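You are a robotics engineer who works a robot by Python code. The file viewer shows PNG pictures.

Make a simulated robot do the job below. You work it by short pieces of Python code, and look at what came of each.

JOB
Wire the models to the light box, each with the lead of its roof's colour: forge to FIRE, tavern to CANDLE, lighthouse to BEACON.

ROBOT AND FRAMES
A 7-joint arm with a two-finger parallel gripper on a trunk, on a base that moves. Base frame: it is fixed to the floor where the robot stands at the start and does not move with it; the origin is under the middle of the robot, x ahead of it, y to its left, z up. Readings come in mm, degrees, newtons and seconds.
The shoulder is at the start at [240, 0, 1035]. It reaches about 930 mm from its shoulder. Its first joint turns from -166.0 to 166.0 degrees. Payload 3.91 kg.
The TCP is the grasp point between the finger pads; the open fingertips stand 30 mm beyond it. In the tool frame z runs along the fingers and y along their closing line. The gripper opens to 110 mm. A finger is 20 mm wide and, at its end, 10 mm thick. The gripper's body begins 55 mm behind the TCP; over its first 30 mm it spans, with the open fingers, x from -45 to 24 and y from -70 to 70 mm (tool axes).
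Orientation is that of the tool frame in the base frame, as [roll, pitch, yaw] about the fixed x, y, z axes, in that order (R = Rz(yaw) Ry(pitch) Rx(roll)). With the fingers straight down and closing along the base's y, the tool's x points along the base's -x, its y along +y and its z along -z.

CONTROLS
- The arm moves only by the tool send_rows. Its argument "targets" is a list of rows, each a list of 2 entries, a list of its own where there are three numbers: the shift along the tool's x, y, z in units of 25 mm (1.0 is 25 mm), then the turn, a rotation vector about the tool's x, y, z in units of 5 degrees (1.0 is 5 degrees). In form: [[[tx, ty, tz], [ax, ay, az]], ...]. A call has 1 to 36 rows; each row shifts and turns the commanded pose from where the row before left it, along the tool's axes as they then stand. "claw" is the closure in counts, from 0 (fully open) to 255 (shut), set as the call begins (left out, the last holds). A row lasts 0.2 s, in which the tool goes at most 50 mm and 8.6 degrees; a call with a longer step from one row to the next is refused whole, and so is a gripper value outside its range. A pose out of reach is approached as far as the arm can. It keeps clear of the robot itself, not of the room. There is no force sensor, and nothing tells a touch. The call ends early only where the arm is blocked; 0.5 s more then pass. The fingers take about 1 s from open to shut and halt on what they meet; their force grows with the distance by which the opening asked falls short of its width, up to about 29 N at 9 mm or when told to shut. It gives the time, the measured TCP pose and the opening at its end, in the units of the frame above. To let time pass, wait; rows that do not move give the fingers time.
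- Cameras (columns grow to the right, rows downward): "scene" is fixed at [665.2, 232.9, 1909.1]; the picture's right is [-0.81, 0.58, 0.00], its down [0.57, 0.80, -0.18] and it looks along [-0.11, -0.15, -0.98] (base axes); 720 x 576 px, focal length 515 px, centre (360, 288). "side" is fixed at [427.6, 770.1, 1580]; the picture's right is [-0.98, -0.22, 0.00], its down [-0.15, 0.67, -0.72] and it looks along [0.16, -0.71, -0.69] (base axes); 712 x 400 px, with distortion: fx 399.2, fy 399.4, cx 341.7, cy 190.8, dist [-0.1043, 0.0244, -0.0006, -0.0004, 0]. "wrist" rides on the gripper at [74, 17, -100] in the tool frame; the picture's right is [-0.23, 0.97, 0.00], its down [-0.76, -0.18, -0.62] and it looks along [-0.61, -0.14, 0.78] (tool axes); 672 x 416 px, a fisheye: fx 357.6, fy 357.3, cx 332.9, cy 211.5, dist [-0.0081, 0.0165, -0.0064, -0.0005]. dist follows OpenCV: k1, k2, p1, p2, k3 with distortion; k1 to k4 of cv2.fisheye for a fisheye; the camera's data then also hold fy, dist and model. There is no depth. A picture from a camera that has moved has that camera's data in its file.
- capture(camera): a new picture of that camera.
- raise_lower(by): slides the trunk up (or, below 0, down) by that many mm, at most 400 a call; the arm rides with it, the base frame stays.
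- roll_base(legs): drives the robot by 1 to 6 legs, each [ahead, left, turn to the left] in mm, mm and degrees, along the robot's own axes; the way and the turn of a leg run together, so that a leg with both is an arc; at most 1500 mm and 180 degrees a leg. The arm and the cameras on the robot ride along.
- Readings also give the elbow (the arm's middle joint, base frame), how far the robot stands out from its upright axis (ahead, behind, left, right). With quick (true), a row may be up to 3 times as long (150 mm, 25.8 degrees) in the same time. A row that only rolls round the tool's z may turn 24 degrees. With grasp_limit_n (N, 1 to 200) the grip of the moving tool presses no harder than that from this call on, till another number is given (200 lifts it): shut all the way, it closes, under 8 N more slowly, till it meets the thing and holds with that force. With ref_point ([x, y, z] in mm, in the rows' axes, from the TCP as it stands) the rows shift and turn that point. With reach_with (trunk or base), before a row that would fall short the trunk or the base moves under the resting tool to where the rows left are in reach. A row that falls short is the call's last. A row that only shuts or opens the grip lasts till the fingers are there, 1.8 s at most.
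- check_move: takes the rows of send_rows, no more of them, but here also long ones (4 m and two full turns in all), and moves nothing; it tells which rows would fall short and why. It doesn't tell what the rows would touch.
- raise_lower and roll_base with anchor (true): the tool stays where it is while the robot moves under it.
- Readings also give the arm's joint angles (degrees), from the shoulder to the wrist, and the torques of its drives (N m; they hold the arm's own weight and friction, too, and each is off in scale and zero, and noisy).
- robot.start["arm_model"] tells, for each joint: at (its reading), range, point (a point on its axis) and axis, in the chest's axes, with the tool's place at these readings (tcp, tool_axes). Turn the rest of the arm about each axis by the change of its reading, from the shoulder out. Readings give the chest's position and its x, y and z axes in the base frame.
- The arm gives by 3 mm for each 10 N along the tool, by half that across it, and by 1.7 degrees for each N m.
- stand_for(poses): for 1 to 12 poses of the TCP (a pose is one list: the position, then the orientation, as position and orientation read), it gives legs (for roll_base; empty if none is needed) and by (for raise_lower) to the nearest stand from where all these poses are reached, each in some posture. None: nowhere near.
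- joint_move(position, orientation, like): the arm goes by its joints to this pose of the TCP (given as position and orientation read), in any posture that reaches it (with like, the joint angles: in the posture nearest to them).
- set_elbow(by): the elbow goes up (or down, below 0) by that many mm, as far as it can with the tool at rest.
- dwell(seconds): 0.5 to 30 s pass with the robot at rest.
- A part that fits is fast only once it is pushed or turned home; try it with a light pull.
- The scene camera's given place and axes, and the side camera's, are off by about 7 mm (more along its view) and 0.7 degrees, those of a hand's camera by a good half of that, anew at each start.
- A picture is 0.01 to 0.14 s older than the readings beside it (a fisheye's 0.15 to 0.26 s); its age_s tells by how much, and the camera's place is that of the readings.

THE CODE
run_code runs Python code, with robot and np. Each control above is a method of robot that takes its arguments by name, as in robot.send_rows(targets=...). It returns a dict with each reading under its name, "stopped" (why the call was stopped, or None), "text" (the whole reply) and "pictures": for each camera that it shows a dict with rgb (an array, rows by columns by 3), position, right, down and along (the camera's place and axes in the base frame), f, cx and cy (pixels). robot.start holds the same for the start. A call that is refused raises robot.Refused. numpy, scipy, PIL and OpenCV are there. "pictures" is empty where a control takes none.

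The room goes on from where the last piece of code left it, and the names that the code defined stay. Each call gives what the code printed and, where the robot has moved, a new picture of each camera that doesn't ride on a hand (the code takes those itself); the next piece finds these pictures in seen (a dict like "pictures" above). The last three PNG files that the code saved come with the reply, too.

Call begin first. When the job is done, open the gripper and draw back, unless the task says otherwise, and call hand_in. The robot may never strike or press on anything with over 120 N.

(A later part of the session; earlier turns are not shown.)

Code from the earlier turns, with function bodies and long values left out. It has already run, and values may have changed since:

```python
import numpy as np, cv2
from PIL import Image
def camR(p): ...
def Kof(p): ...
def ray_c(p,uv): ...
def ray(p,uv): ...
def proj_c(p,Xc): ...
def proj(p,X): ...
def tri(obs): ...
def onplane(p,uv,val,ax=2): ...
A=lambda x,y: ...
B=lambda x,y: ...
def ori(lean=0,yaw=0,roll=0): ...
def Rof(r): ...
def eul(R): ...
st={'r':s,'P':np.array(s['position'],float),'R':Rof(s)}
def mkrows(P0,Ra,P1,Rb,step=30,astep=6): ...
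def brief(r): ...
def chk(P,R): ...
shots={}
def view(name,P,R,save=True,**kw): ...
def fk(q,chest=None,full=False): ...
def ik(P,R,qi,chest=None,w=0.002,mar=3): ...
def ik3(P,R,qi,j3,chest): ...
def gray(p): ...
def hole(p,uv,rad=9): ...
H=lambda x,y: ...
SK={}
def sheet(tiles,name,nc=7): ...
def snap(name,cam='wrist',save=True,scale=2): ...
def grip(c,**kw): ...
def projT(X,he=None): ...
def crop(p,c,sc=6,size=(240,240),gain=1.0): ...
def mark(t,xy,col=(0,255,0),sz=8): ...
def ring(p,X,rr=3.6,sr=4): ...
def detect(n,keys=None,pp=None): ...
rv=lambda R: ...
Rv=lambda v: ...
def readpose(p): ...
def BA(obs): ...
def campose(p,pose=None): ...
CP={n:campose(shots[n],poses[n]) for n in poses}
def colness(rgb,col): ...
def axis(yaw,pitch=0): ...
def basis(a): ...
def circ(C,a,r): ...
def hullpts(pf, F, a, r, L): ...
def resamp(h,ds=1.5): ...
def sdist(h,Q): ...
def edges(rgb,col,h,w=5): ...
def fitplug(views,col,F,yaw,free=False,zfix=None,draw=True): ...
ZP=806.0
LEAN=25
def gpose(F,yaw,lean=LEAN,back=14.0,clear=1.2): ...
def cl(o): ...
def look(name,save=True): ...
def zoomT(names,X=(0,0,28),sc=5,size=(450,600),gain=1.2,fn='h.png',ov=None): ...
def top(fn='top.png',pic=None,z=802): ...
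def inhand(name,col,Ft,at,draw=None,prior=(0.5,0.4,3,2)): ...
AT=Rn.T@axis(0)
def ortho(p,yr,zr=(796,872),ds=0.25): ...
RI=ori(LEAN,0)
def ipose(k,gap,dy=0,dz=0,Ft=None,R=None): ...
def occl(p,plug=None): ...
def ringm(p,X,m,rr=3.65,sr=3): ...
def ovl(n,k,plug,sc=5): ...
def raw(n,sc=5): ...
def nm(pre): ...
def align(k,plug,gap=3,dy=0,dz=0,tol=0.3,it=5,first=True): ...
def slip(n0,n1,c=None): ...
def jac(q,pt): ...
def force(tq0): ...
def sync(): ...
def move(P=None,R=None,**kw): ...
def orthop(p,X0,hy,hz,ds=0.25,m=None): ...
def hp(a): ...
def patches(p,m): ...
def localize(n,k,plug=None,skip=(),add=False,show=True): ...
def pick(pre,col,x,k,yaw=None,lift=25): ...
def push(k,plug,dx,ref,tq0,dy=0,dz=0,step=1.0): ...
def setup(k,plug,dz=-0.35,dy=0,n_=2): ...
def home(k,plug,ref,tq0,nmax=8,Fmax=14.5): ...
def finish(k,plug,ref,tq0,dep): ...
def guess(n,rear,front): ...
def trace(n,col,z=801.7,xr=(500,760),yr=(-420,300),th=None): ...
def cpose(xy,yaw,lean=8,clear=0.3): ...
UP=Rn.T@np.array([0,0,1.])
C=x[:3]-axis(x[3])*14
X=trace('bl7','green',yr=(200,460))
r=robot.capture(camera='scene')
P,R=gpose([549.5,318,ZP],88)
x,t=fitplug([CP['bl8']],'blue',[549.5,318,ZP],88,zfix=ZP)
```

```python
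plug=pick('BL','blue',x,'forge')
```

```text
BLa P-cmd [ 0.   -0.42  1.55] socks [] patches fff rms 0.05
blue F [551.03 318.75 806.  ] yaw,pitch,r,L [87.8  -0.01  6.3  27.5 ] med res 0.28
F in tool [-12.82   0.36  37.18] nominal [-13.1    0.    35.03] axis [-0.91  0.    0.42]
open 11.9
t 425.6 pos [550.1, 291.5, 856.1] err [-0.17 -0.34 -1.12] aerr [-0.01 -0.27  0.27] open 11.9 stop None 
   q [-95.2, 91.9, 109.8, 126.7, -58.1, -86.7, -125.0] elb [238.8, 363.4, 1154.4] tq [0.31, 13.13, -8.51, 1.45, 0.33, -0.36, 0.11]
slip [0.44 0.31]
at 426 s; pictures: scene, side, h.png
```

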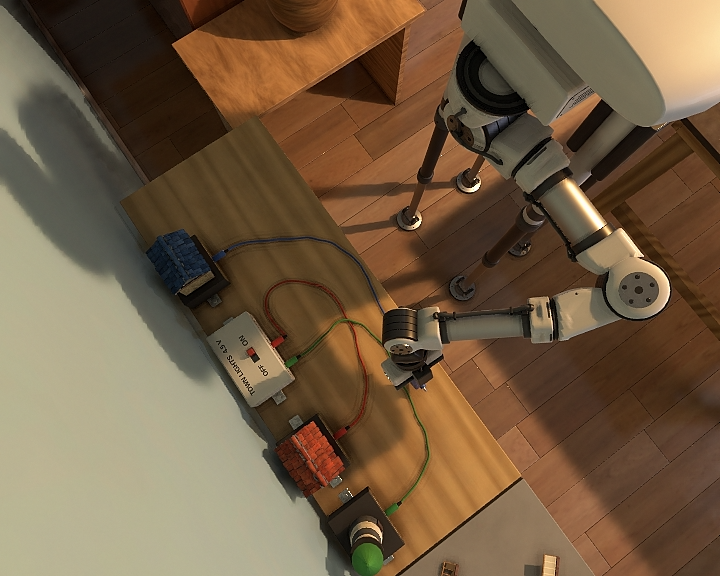

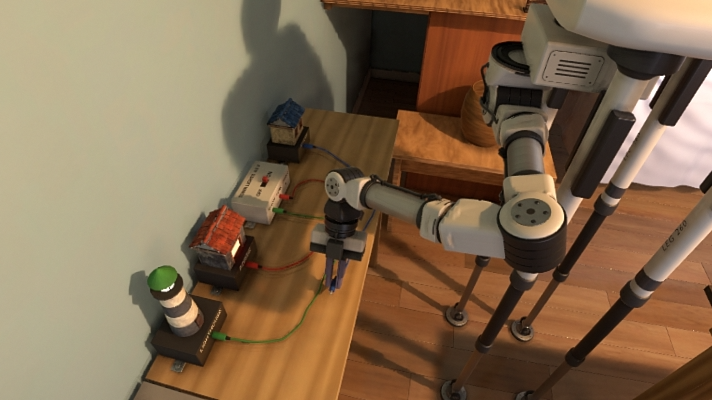

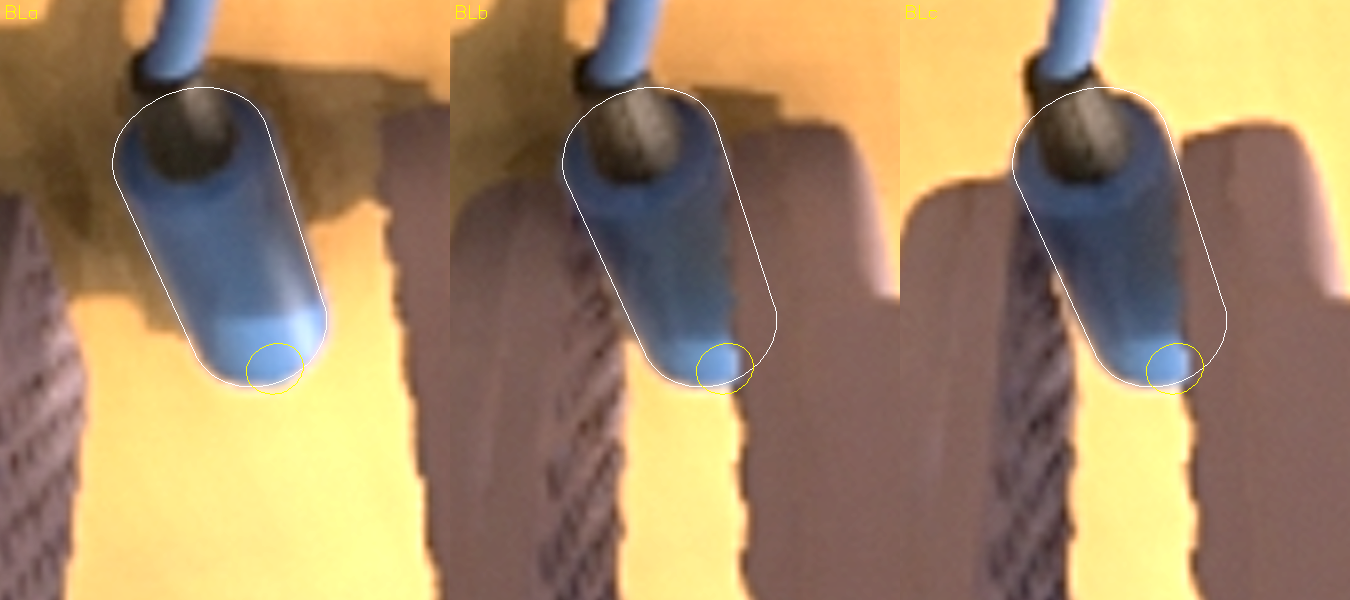

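```python
plug=(plug[0]+0.4*UP-0.7*AT,plug[1])
move([610,240,915],ori(LEAN,70),step=12,astep=3)
move([680,110,935],ori(LEAN,30),step=12,astep=3)
move(ipose('cand',20,5,50,plug[0]),ori(LEAN,3),step=12,astep=3)
move(ipose('cand',7,0,15,plug[0]),RI,step=8,astep=3); look('bl9'); print(slip('BLc','bl9')); localize('bl9','cand',plug)
r=robot.capture(camera='scene'); top(pic=r['pictures']['scene'])
```

```text
t 428.4 pos [609.6, 240.2, 915.3] err [-0.4  0.2  0.3] aerr [-0.03 -0.09  0.26] open 11.9 stop None 
   q [-87.7, 95.7, 101.7, 128.0, -63.8, -86.7, -113.6] elb [286.9, 355.3, 1179.4] tq [0.19, 12.83, -8.64, 0.55, 0.41, -0.2, 0.05]
t 431.7 pos [680.7, 111.0, 934.5] err [ 0.7  1.  -0.5] aerr [ 0.18 -0.13  0.14] open 11.9 stop None 
   q [-74.0, 97.5, 98.7, 129.2, -64.6, -77.5, -90.2] elb [373.5, 329.3, 1190.6] tq [-0.15, 12.5, -8.56, -0.11, 0.57, 0.1, 0.1]
t 434.1 pos [703.8, 17.4, 903.3] err [ 0.13  1.38 -0.42] aerr [-0.09 -0.   -0.04] open 11.9 stop None 
   q [-64.3, 95.2, 102.7, 127.5, -61.7, -67.9, -73.6] elb [425.9, 306.7, 1175.5] tq [0.24, 13.18, -8.87, 0.77, 0.38, 0.22, 0.11]
t 435.4 pos [718.7, 11.8, 869.3] err [2.03 0.78 0.58] aerr [ 0.   0.1 -0. ] open 11.9 stop None 
   q [-62.2, 91.7, 106.4, 123.5, -57.9, -65.2, -70.4] elb [436.9, 304.7, 1149.9] tq [0.25, 12.73, -8.9, 0.85, 0.54, 0.24, 0.05]
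[-1.31 -1.44]
bl9 P-cmd [1.13 1.68 0.23] socks [] patches ttttttfffbbbt rms 0.10 TIP [-5.72  1.76 15.2 ]
at 436 s; pictures: scene, side, bl9.png, top.png
```

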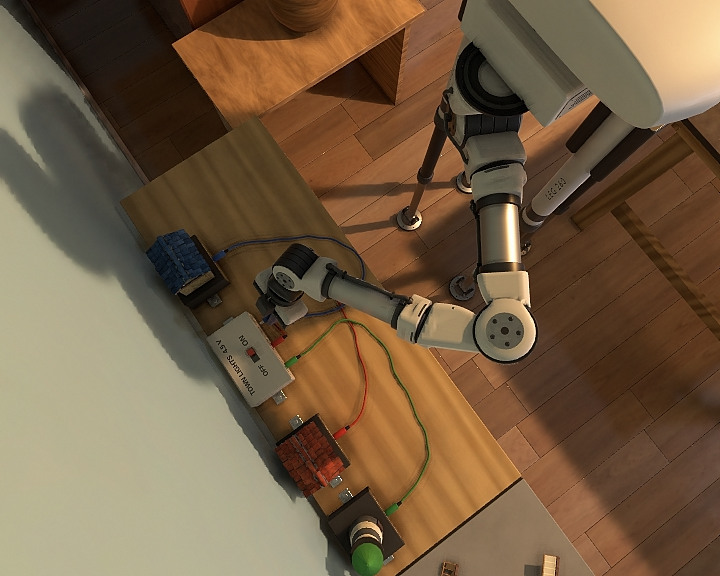

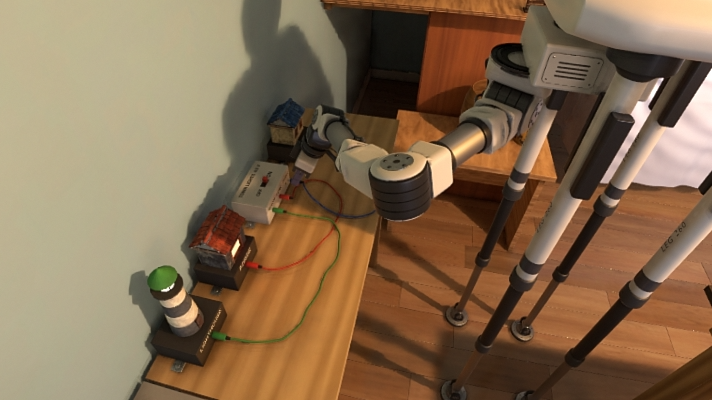

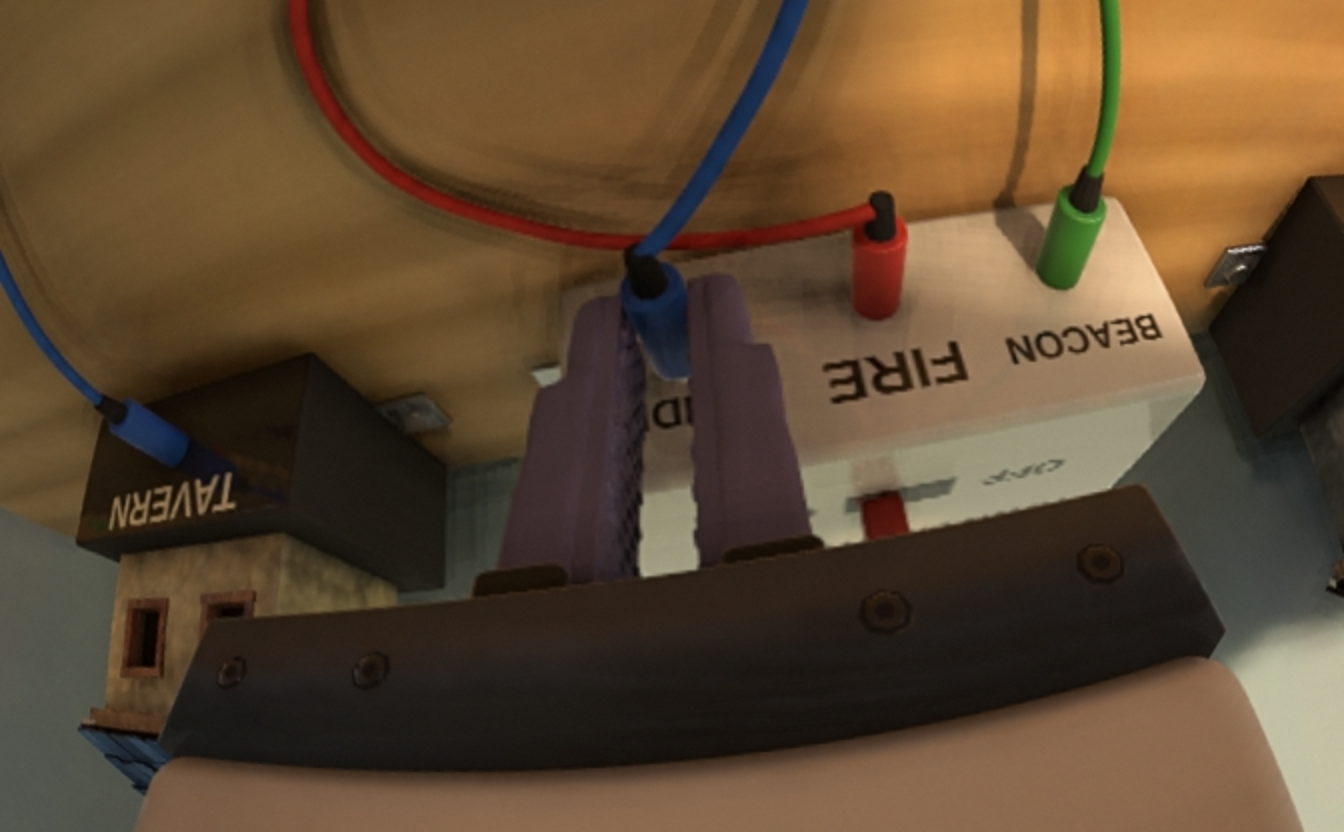

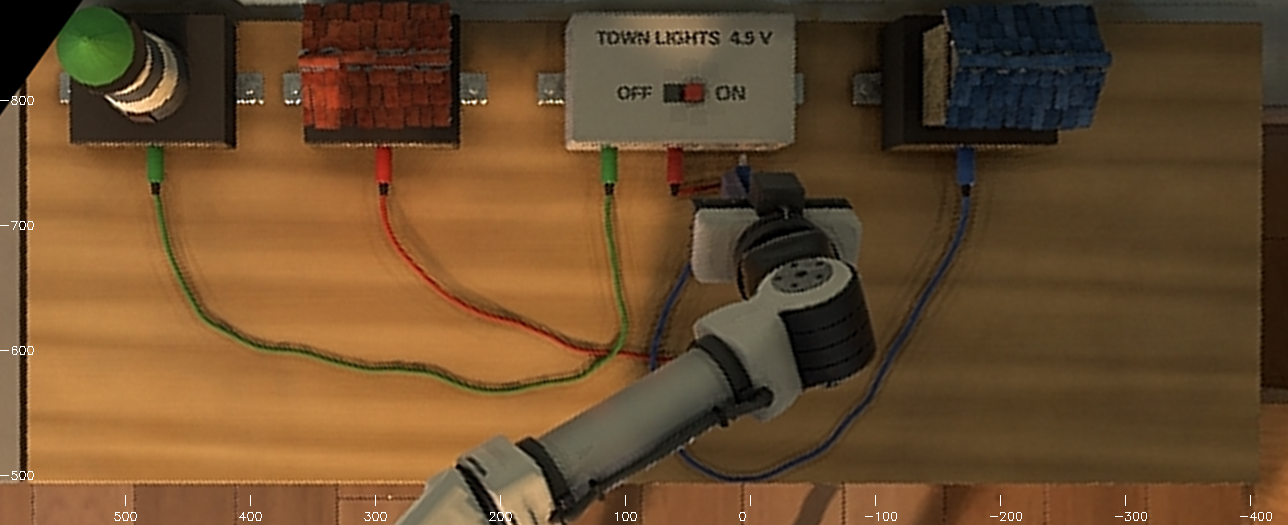

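```python
st['P']=st['P']+[1.0,1.4,0.2]
move(ipose('cand',5,0,0,plug[0]),RI,step=3)
ref,tq0,Ps=setup('cand',plug,dz=-0.2); print('slip',slip('BLc',ref))
sheet([ovl('BLc','cand',plug),ovl(ref,'cand',plug),raw(ref)],'h.png',3); Image.fromarray(shots[ref]['rgb']).resize((1344,832),Image.BICUBIC).save('w.png')
```

```text
t 437.5 pos [718.5, 11.1, 852.8] err [-0.17  0.08 -0.92] aerr [-0.   0.1  0.1] open 11.9 stop None 
   q [-61.3, 90.8, 108.2, 122.6, -56.1, -64.3, -71.3] elb [442.0, 300.6, 1143.0] tq [0.23, 12.85, -8.76, 1.25, 0.56, 0.23, 0.07]
cand_1 P-cmd [ 0.57 -0.42 -0.72] socks [] patches ttttttfffbbbt rms 0.10 TIP [-2.76 -0.39 -0.93]
cand_2 P-cmd [-0.25  0.03  0.4 ] socks [] patches ttttttfffbbbt rms 0.09 TIP [-2.08  0.44  0.92]
slip [-0.56 -1.31]
at 440 s; pictures: scene, side, h.png, w.png
```

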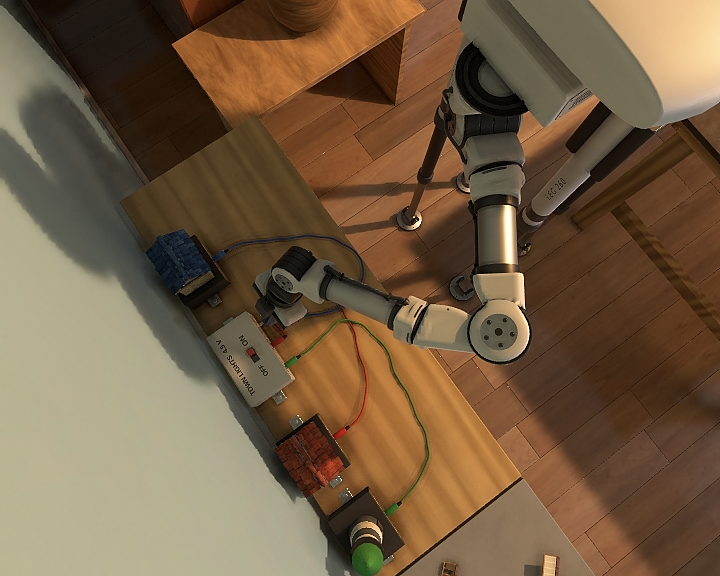

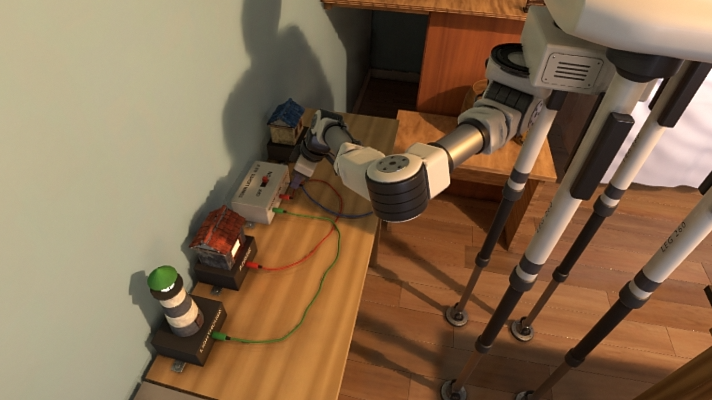

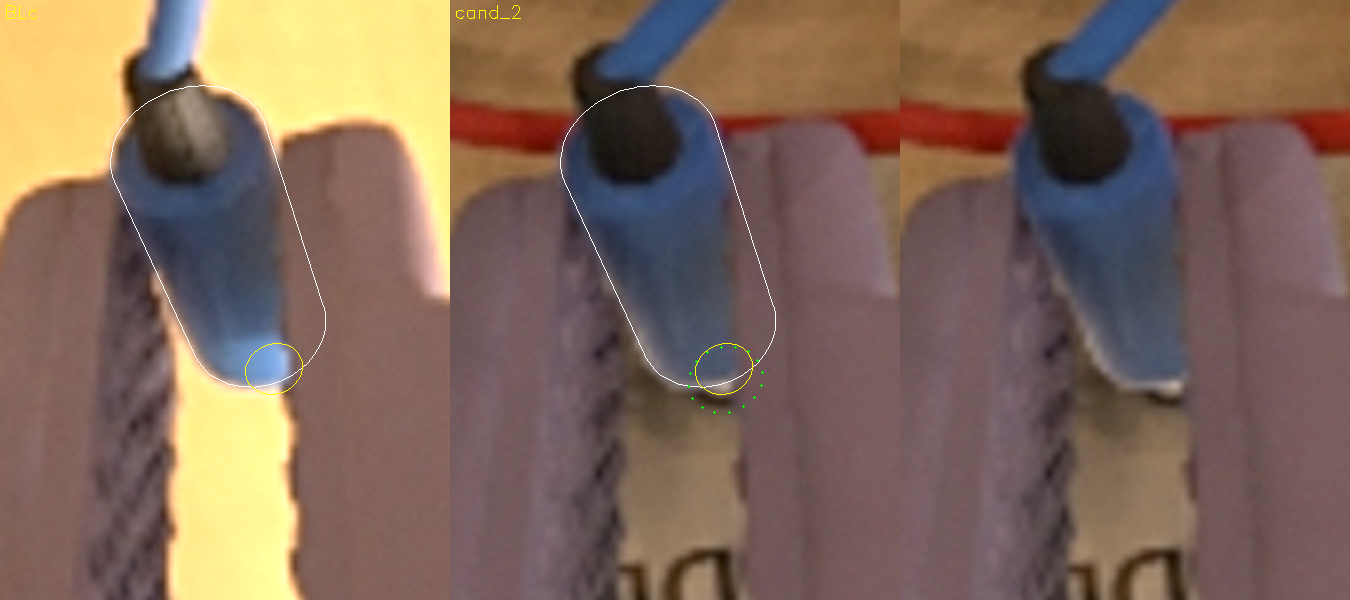

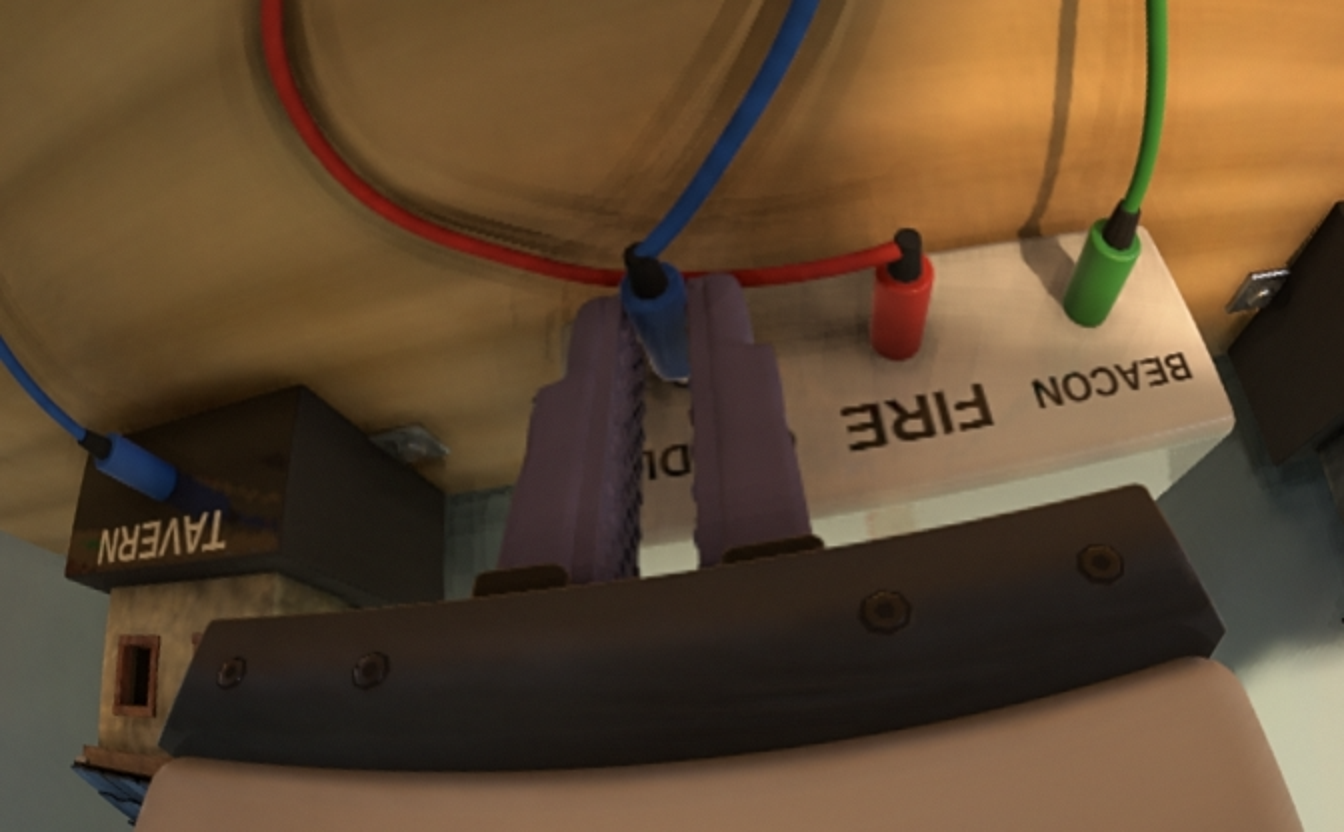

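```python
d=Ps-st['P']
n1,F,sl,tip=push('cand',plug,2.5,ref,tq0,d[1],d[2]); n2,F,sl,tip=push('cand',plug,3,ref,tq0); n3,F,sl,tip=push('cand',plug,2,ref,tq0)
sheet([raw(n1),raw(n2),raw(n3)],'h.png',3)
```

```text
cand_3 P-cmd [-0.18 -0.38 -0.24] socks [] patches ttttttfffbbbt rms 0.09 TIP [ 0.5  -0.13 -0.26]
     cmd depth 0.7 slip [ 0.19 -0.06] F [ 0.49 -0.64  0.02]
cand_4 P-cmd [-0.76 -0.44 -0.17] socks [] patches ttttttfffbbbt rms 0.10 TIP [ 2.85 -0.13 -0.29]
     cmd depth 3.7 slip [ 0.06 -0.19] F [ 2.92 -1.31  0.36]
cand_5 P-cmd [-1.74 -0.39 -0.15] socks [] patches ttttttfffbbbt rms 0.12 TIP [ 3.86 -0.11 -0.29]
     cmd depth 5.7 slip [ 0.19 -0.19] F [ 4.1  -1.06 -0.08]
at 445 s; pictures: scene, side, h.png
```

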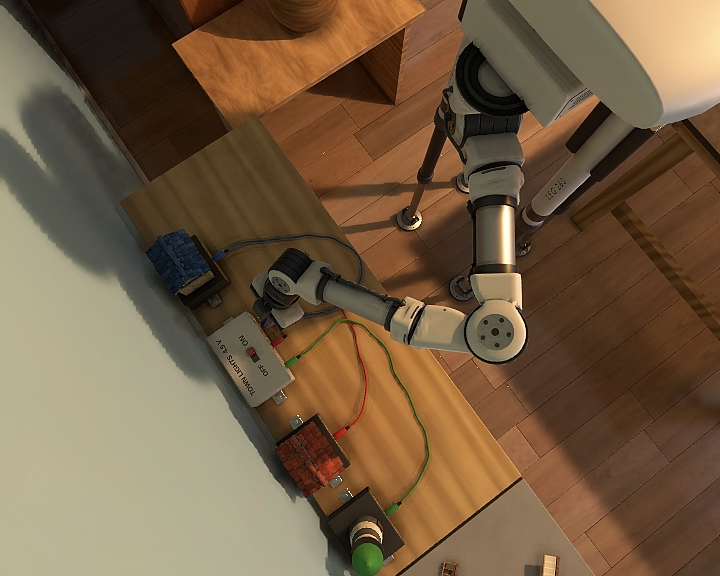

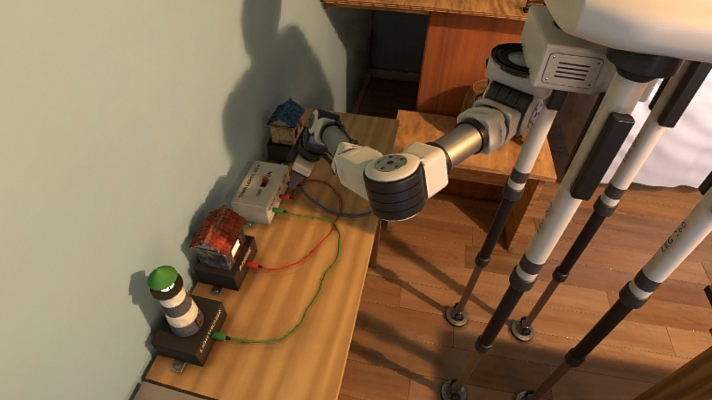

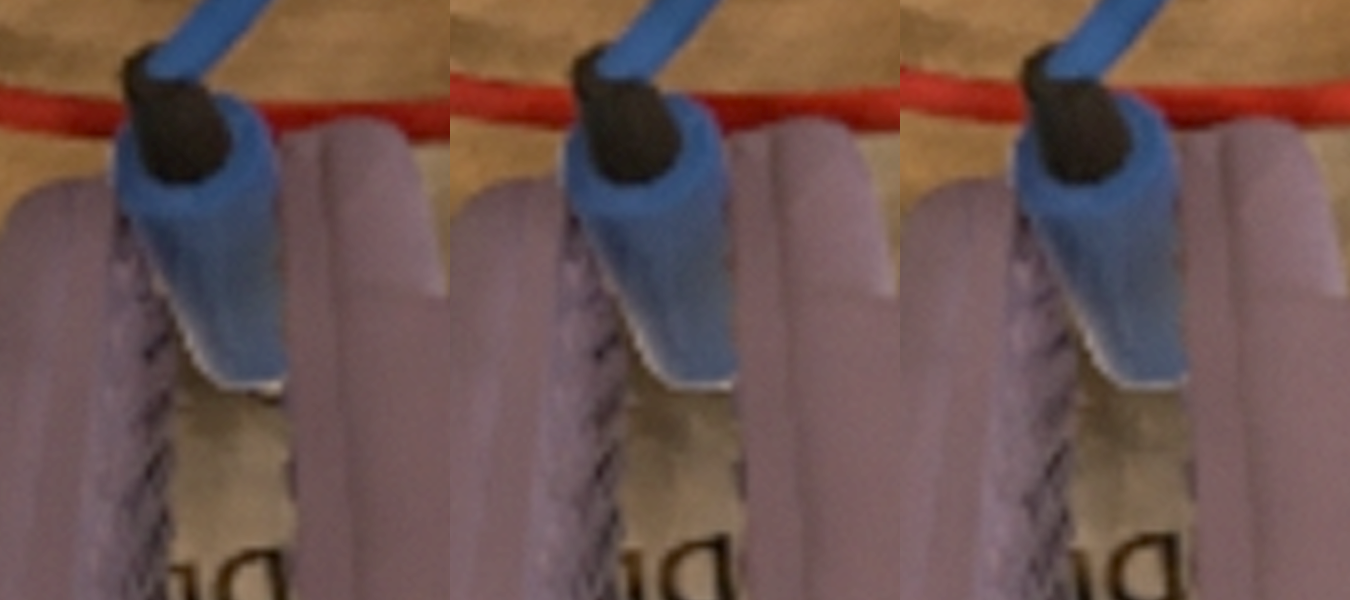

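```python
tip=home('cand',plug,ref,tq0)
```

```text
cand_6 P-cmd [-2.31 -0.33 -0.01] socks [] patches ttttttfffbbbt rms 0.11 TIP [ 5.15 -0.09 -0.33]
     cmd depth 7.7 slip [ 0.06 -0.19] F [ 7.1  -1.13 -0.2 ]
cand_7 P-cmd [-2.12 -0.37  0.02] socks [] patches ttttttfffbbbt rms 0.12 TIP [ 7.33 -0.12 -0.31]
     cmd depth 9.7 slip [-0.06 -0.19] F [ 7.21 -0.71 -0.37]
cand_8 P-cmd [-2.28 -0.4   0.01] socks [] patches ttttttfffbbbt rms 0.11 TIP [ 9.18 -0.11 -0.31]
     cmd depth 11.7 slip [ 0.06 -0.06] F [ 6.89 -0.92  0.22]
cand_9 P-cmd [-3.23 -0.24  0.13] socks [] patches ttttttfffbbbt rms 0.11 TIP [10.05 -0.05 -0.41]
     cmd depth 13.7 slip [-0.06 -0.19] F [10.87 -0.74  1.73]
cand_10 P-cmd [-4.37 -0.06 -0.14] socks [] patches fffbbb rms 0.19 TIP [10.85  0.25 -0.75]
     cmd depth 15.7 slip [0.06 0.19] F [14.92 -2.05 -0.27]
at 451 s; pictures: scene, side, h.png
```

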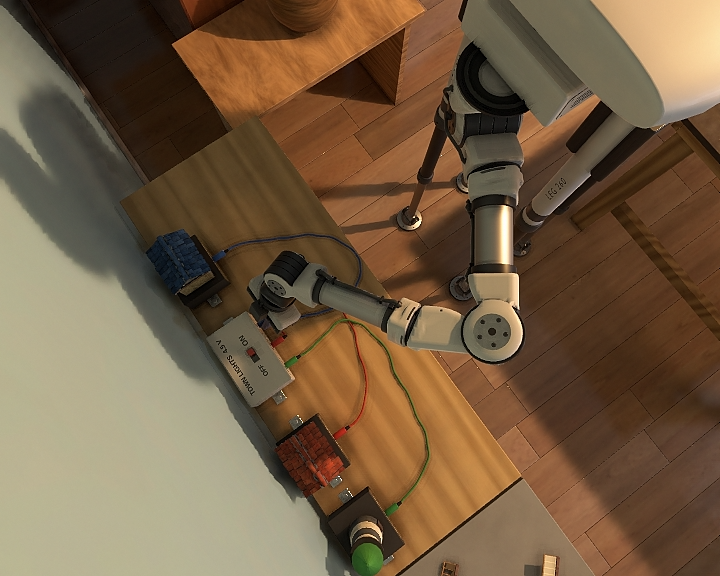

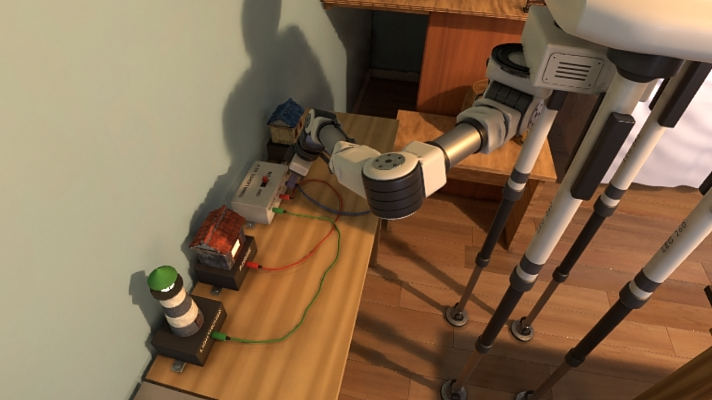

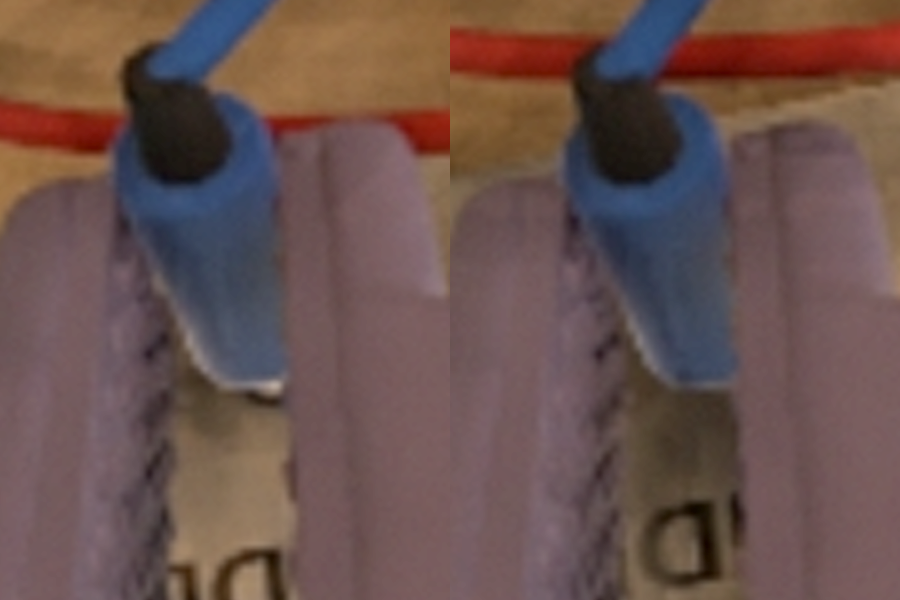

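```python
n3=finish('cand',plug,ref,tq0,9.3)
move([670,30,905],ori(20,0),step=15,astep=4); move(claw=0,show=False)
move([690,62,885],ori(25,0),step=15,astep=4); look('e1',False); localize('e1','fire')
move([665,20,890],ori(15,50),step=15,astep=4); look('e2',False); localize('e2','fire')
move([660,90,890],ori(15,-45),step=15,astep=5); look('e3'); localize('e3','fire')
move([650,-165,900],ori(30,0),step=20,astep=5); look('e4'); localize('e4','tav')
tl=[]
for k,col,vs in (('cand','blue',('e1','e2','e3')),('fire','red',('e1','e2','e3')),('beac','green',('e1','e2','e3')),('tav','blue',('e4','c1','c2'))):
    x,t=fitplug([CP[v] for v in vs],col,SK[k],0); print('   ',k,'front - socket',x[:3]-SK[k]); tl+=t
sheet(tl,'h2.png',3)
```

```text
cand_11 P-cmd [ 1.39 -0.35 -0.28] socks [] patches ttttttfffbbbt rms 0.09 TIP [ 9.93 -0.08 -0.28]
     cmd depth 8.5 slip [0.06 0.06] F [-2.83 -0.75  2.94]
cand_12 P-cmd [-3.02 -0.2  -0.01] socks [] patches fffbbbt rms 0.17 TIP [10.23 -0.   -0.38]
     cmd depth 13.5 slip [-0.19 -0.19] F [ 6.65 -0.65  2.97]
cand_13 P-cmd [-0.17 -0.4  -0.05] socks [] patches ttttttfffbbbt rms 0.09 TIP [ 9.96 -0.07 -0.31]
     cmd depth 10.3 slip [0.06 0.06] F [ 2.15 -2.05  2.98]
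open 31.8
cand_15 P-cmd [-0.32  0.08  0.87] socks [] patches ttttttccfffbbbt rms 0.07
t 462.5 pos [670.6, 29.8, 905.6] err [ 0.6 -0.2  0.6] aerr [ 0.19 -0.2   0.17] open 31.8 stop None 
   q [-68.2, 96.6, 102.6, 130.8, -67.4, -67.9, -68.4] elb [405.8, 319.2, 1185.4] tq [0.99, 11.74, -7.99, -0.01, 0.28, 0.09, 0.14]
t 465.0 pos [688.9, 60.4, 884.7] err [-1.1 -1.6 -0.3] aerr [ 0.09 -0.1   0.14] open 109.6 stop None 
   q [-72.1, 93.8, 105.9, 128.6, -59.4, -63.1, -65.6] elb [381.0, 329.4, 1166.7] tq [0.87, 12.47, -8.79, 0.88, 0.51, 0.09, 0.0]
e1 P-cmd [-1.22 -1.34  0.17] socks [] patches ttttccccfffbbbfft rms 0.12
t 468.6 pos [665.0, 19.3, 892.1] err [ 0.  -0.7  2.1] aerr [ 0.23 -0.19  0.4 ] open 109.6 stop None 
   q [-58.8, 88.7, 99.9, 124.7, -69.6, -89.7, -117.7] elb [455.7, 288.6, 1141.9] tq [0.72, 12.39, -8.41, 0.46, 0.31, -0.23, 0.08]
e2 P-cmd [ 0.07 -0.66  1.01] socks [] patches ccfff rms 0.08
t 473.4 pos [660.5, 91.6, 892.0] err [0.5 1.6 2. ] aerr [-0.07 -0.21 -0.07] open 109.6 stop None 
   q [-78.7, 92.5, 102.8, 122.4, -85.4, -62.7, 1.1] elb [343.0, 343.6, 1167.6] tq [0.0, 13.48, -9.07, 0.45, -0.05, 0.23, 0.05]
e3 P-cmd [0.14 0.53 1.2 ] socks [] patches cfff rms 0.06
t 477.0 pos [649.9, -164.6, 901.0] err [-0.1  0.4  1. ] aerr [ 0.26 -0.1   0.25] open 109.6 stop None 
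   q [-39.1, 79.7, 100.1, 131.8, -45.6, -91.6, -93.5] elb [536.7, 195.8, 1087.5] tq [1.03, 12.53, -8.55, 1.76, 0.55, 0.09, 0.13]
e4 P-cmd [-0.04  0.44  0.35] socks [] patches ttttttccccfft rms 0.09
blue F [759.    10.94 826.  ] yaw,pitch,r,L [ 0.07 -0.03  6.3  27.5 ] med res 0.35
    cand front - socket [-0.63 -0.08  0.16]
red F [759.59  62.98 825.94] yaw,pitch,r,L [-0.19  0.01  6.2  27.5 ] med res 0.24
    fire front - socket [-0.08  0.07  0.09]
green F [760.09 115.05 825.81] yaw,pitch,r,L [ 0.52 -0.14  6.23 27.5 ] med res 0.35
    beac front - socket [ 0.38  0.26 -0.06]
blue F [ 759.63 -166.57  825.64] yaw,pitch,r,L [-0.1   0.06  6.41 27.5 ] med res 0.3
    tav front - socket [-0.3   0.3   0.22]
at 478 s; pictures: scene, side, e3.png, e4.png, h2.png
```

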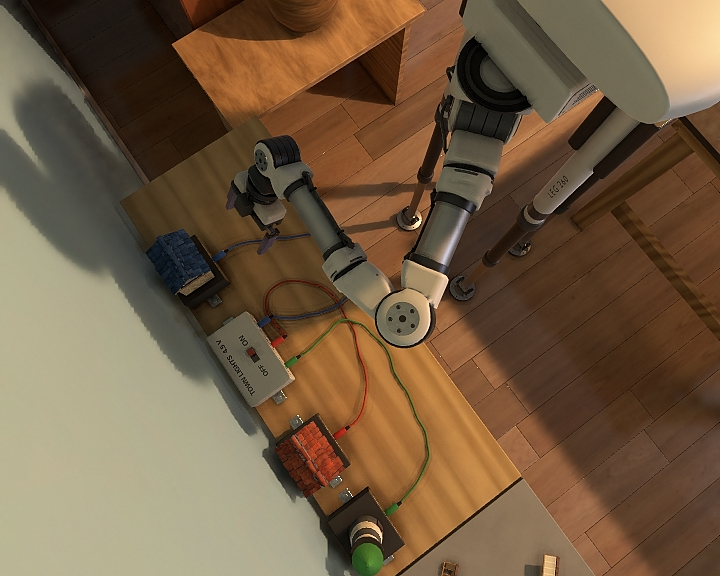

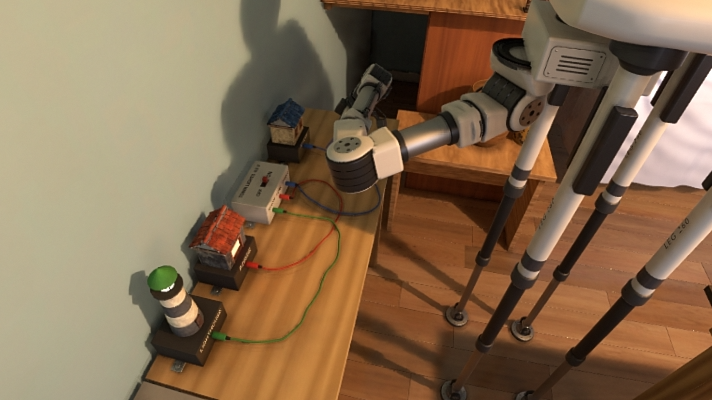

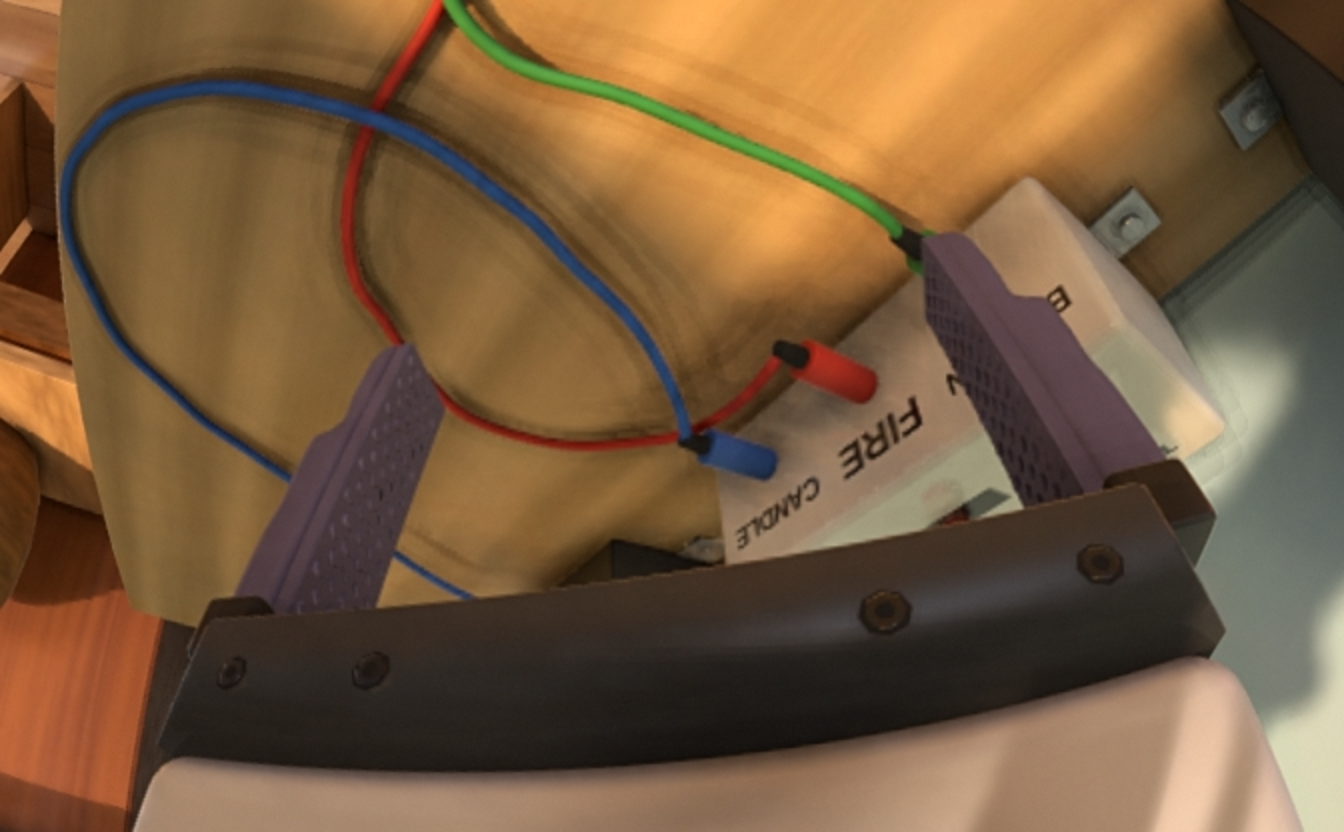

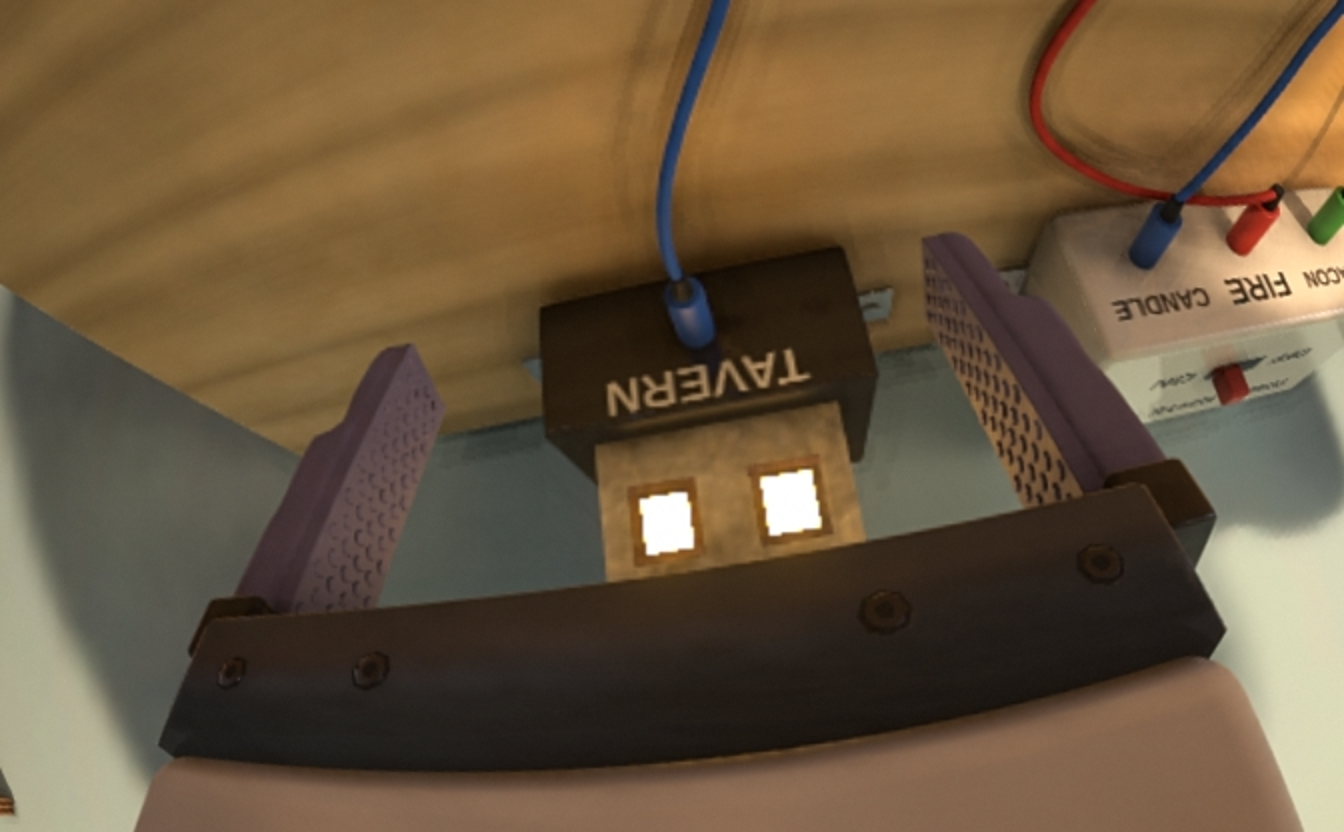

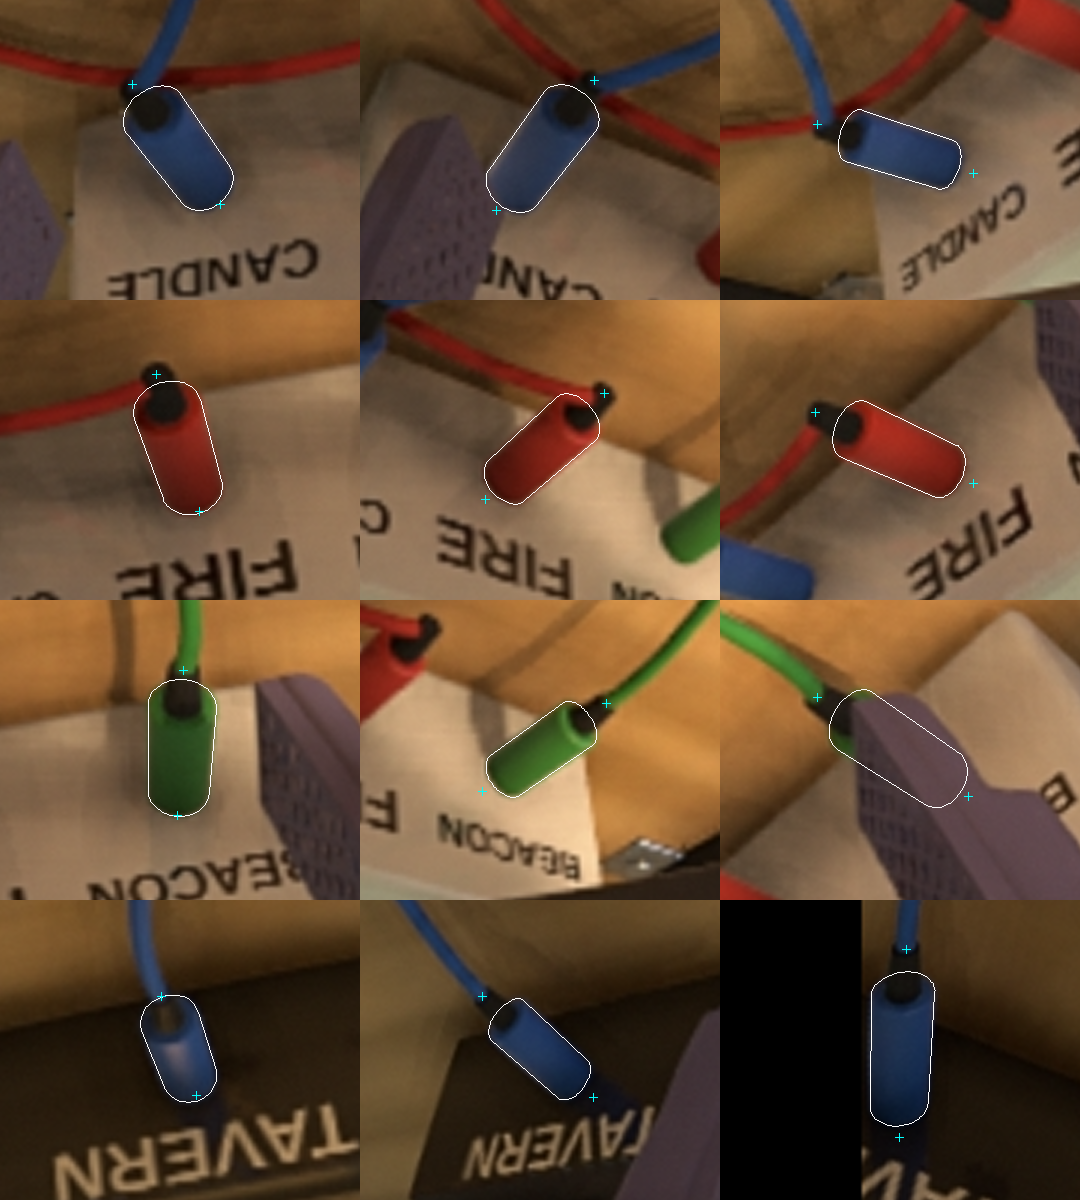

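```python
move([580,-200,960],ori(15,0),step=20,astep=4)
move([470,-277,1000],ori(0,0),step=20,astep=4)
st['r']=robot.dwell(seconds=10); print(st['r']['text'])
r=robot.capture(camera='scene'); top(pic=r['pictures']['scene'])
r=robot.capture(camera='side'); Image.fromarray(r['pictures']['side']['rgb']).crop((120,80,420,400)).resize((900,960),Image.LANCZOS).save('b.png')
look('end')
```

```text
t 479.1 pos [582.4, -201.5, 960.7] err [ 2.4 -1.5  0.7] aerr [ 0.1  -0.2   0.03] open 109.6 stop None 
   q [-31.4, 85.1, 87.6, 133.0, -73.1, -98.0, -99.8] elb [564.9, 157.4, 1126.5] tq [0.07, 11.53, -8.28, 0.56, 0.32, 0.05, 0.11]
t 481.1 pos [470.7, -277.7, 1000.6] err [ 0.7 -0.7  0.6] aerr [ 0.3 -0.3  0.2] open 109.6 stop None 
   q [-14.4, 87.5, 80.7, 130.8, -94.0, -98.9, -116.7] elb [596.2, 55.0, 1151.4] tq [0.04, 11.54, -8.23, -0.19, 0.01, 0.13, 0.12]
time_s: 491.1
position: [471.4, -277.7, 1001.5]
orientation: [179.8, 0.2, -179.8]
opening: 109.6
joint angles: [-14.5, 87.4, 80.7, 130.8, -94.0, -98.8, -116.6]
joint torques: [0.42, 11.93, -7.9, -0.37, 0.04, 0.02, 0.06]
elbow: [596.2, 55.0, 1151.4]
trunk travel left (down, up): [-674.0, 8.0]
robot x, y, heading: [-2.7, 1.0, -0.1]
stands out: [660.0, 340.0, 340.0, 347.0]
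chest position: [139.4, -0.4, 1158.4]
chest axes: [[1.0, 0.0, 0.0], [0.0, 1.0, 0.0], [0.0, 0.0, 1.0]]
at 492 s; pictures: scene, side, top.png, b.png, end.png
```

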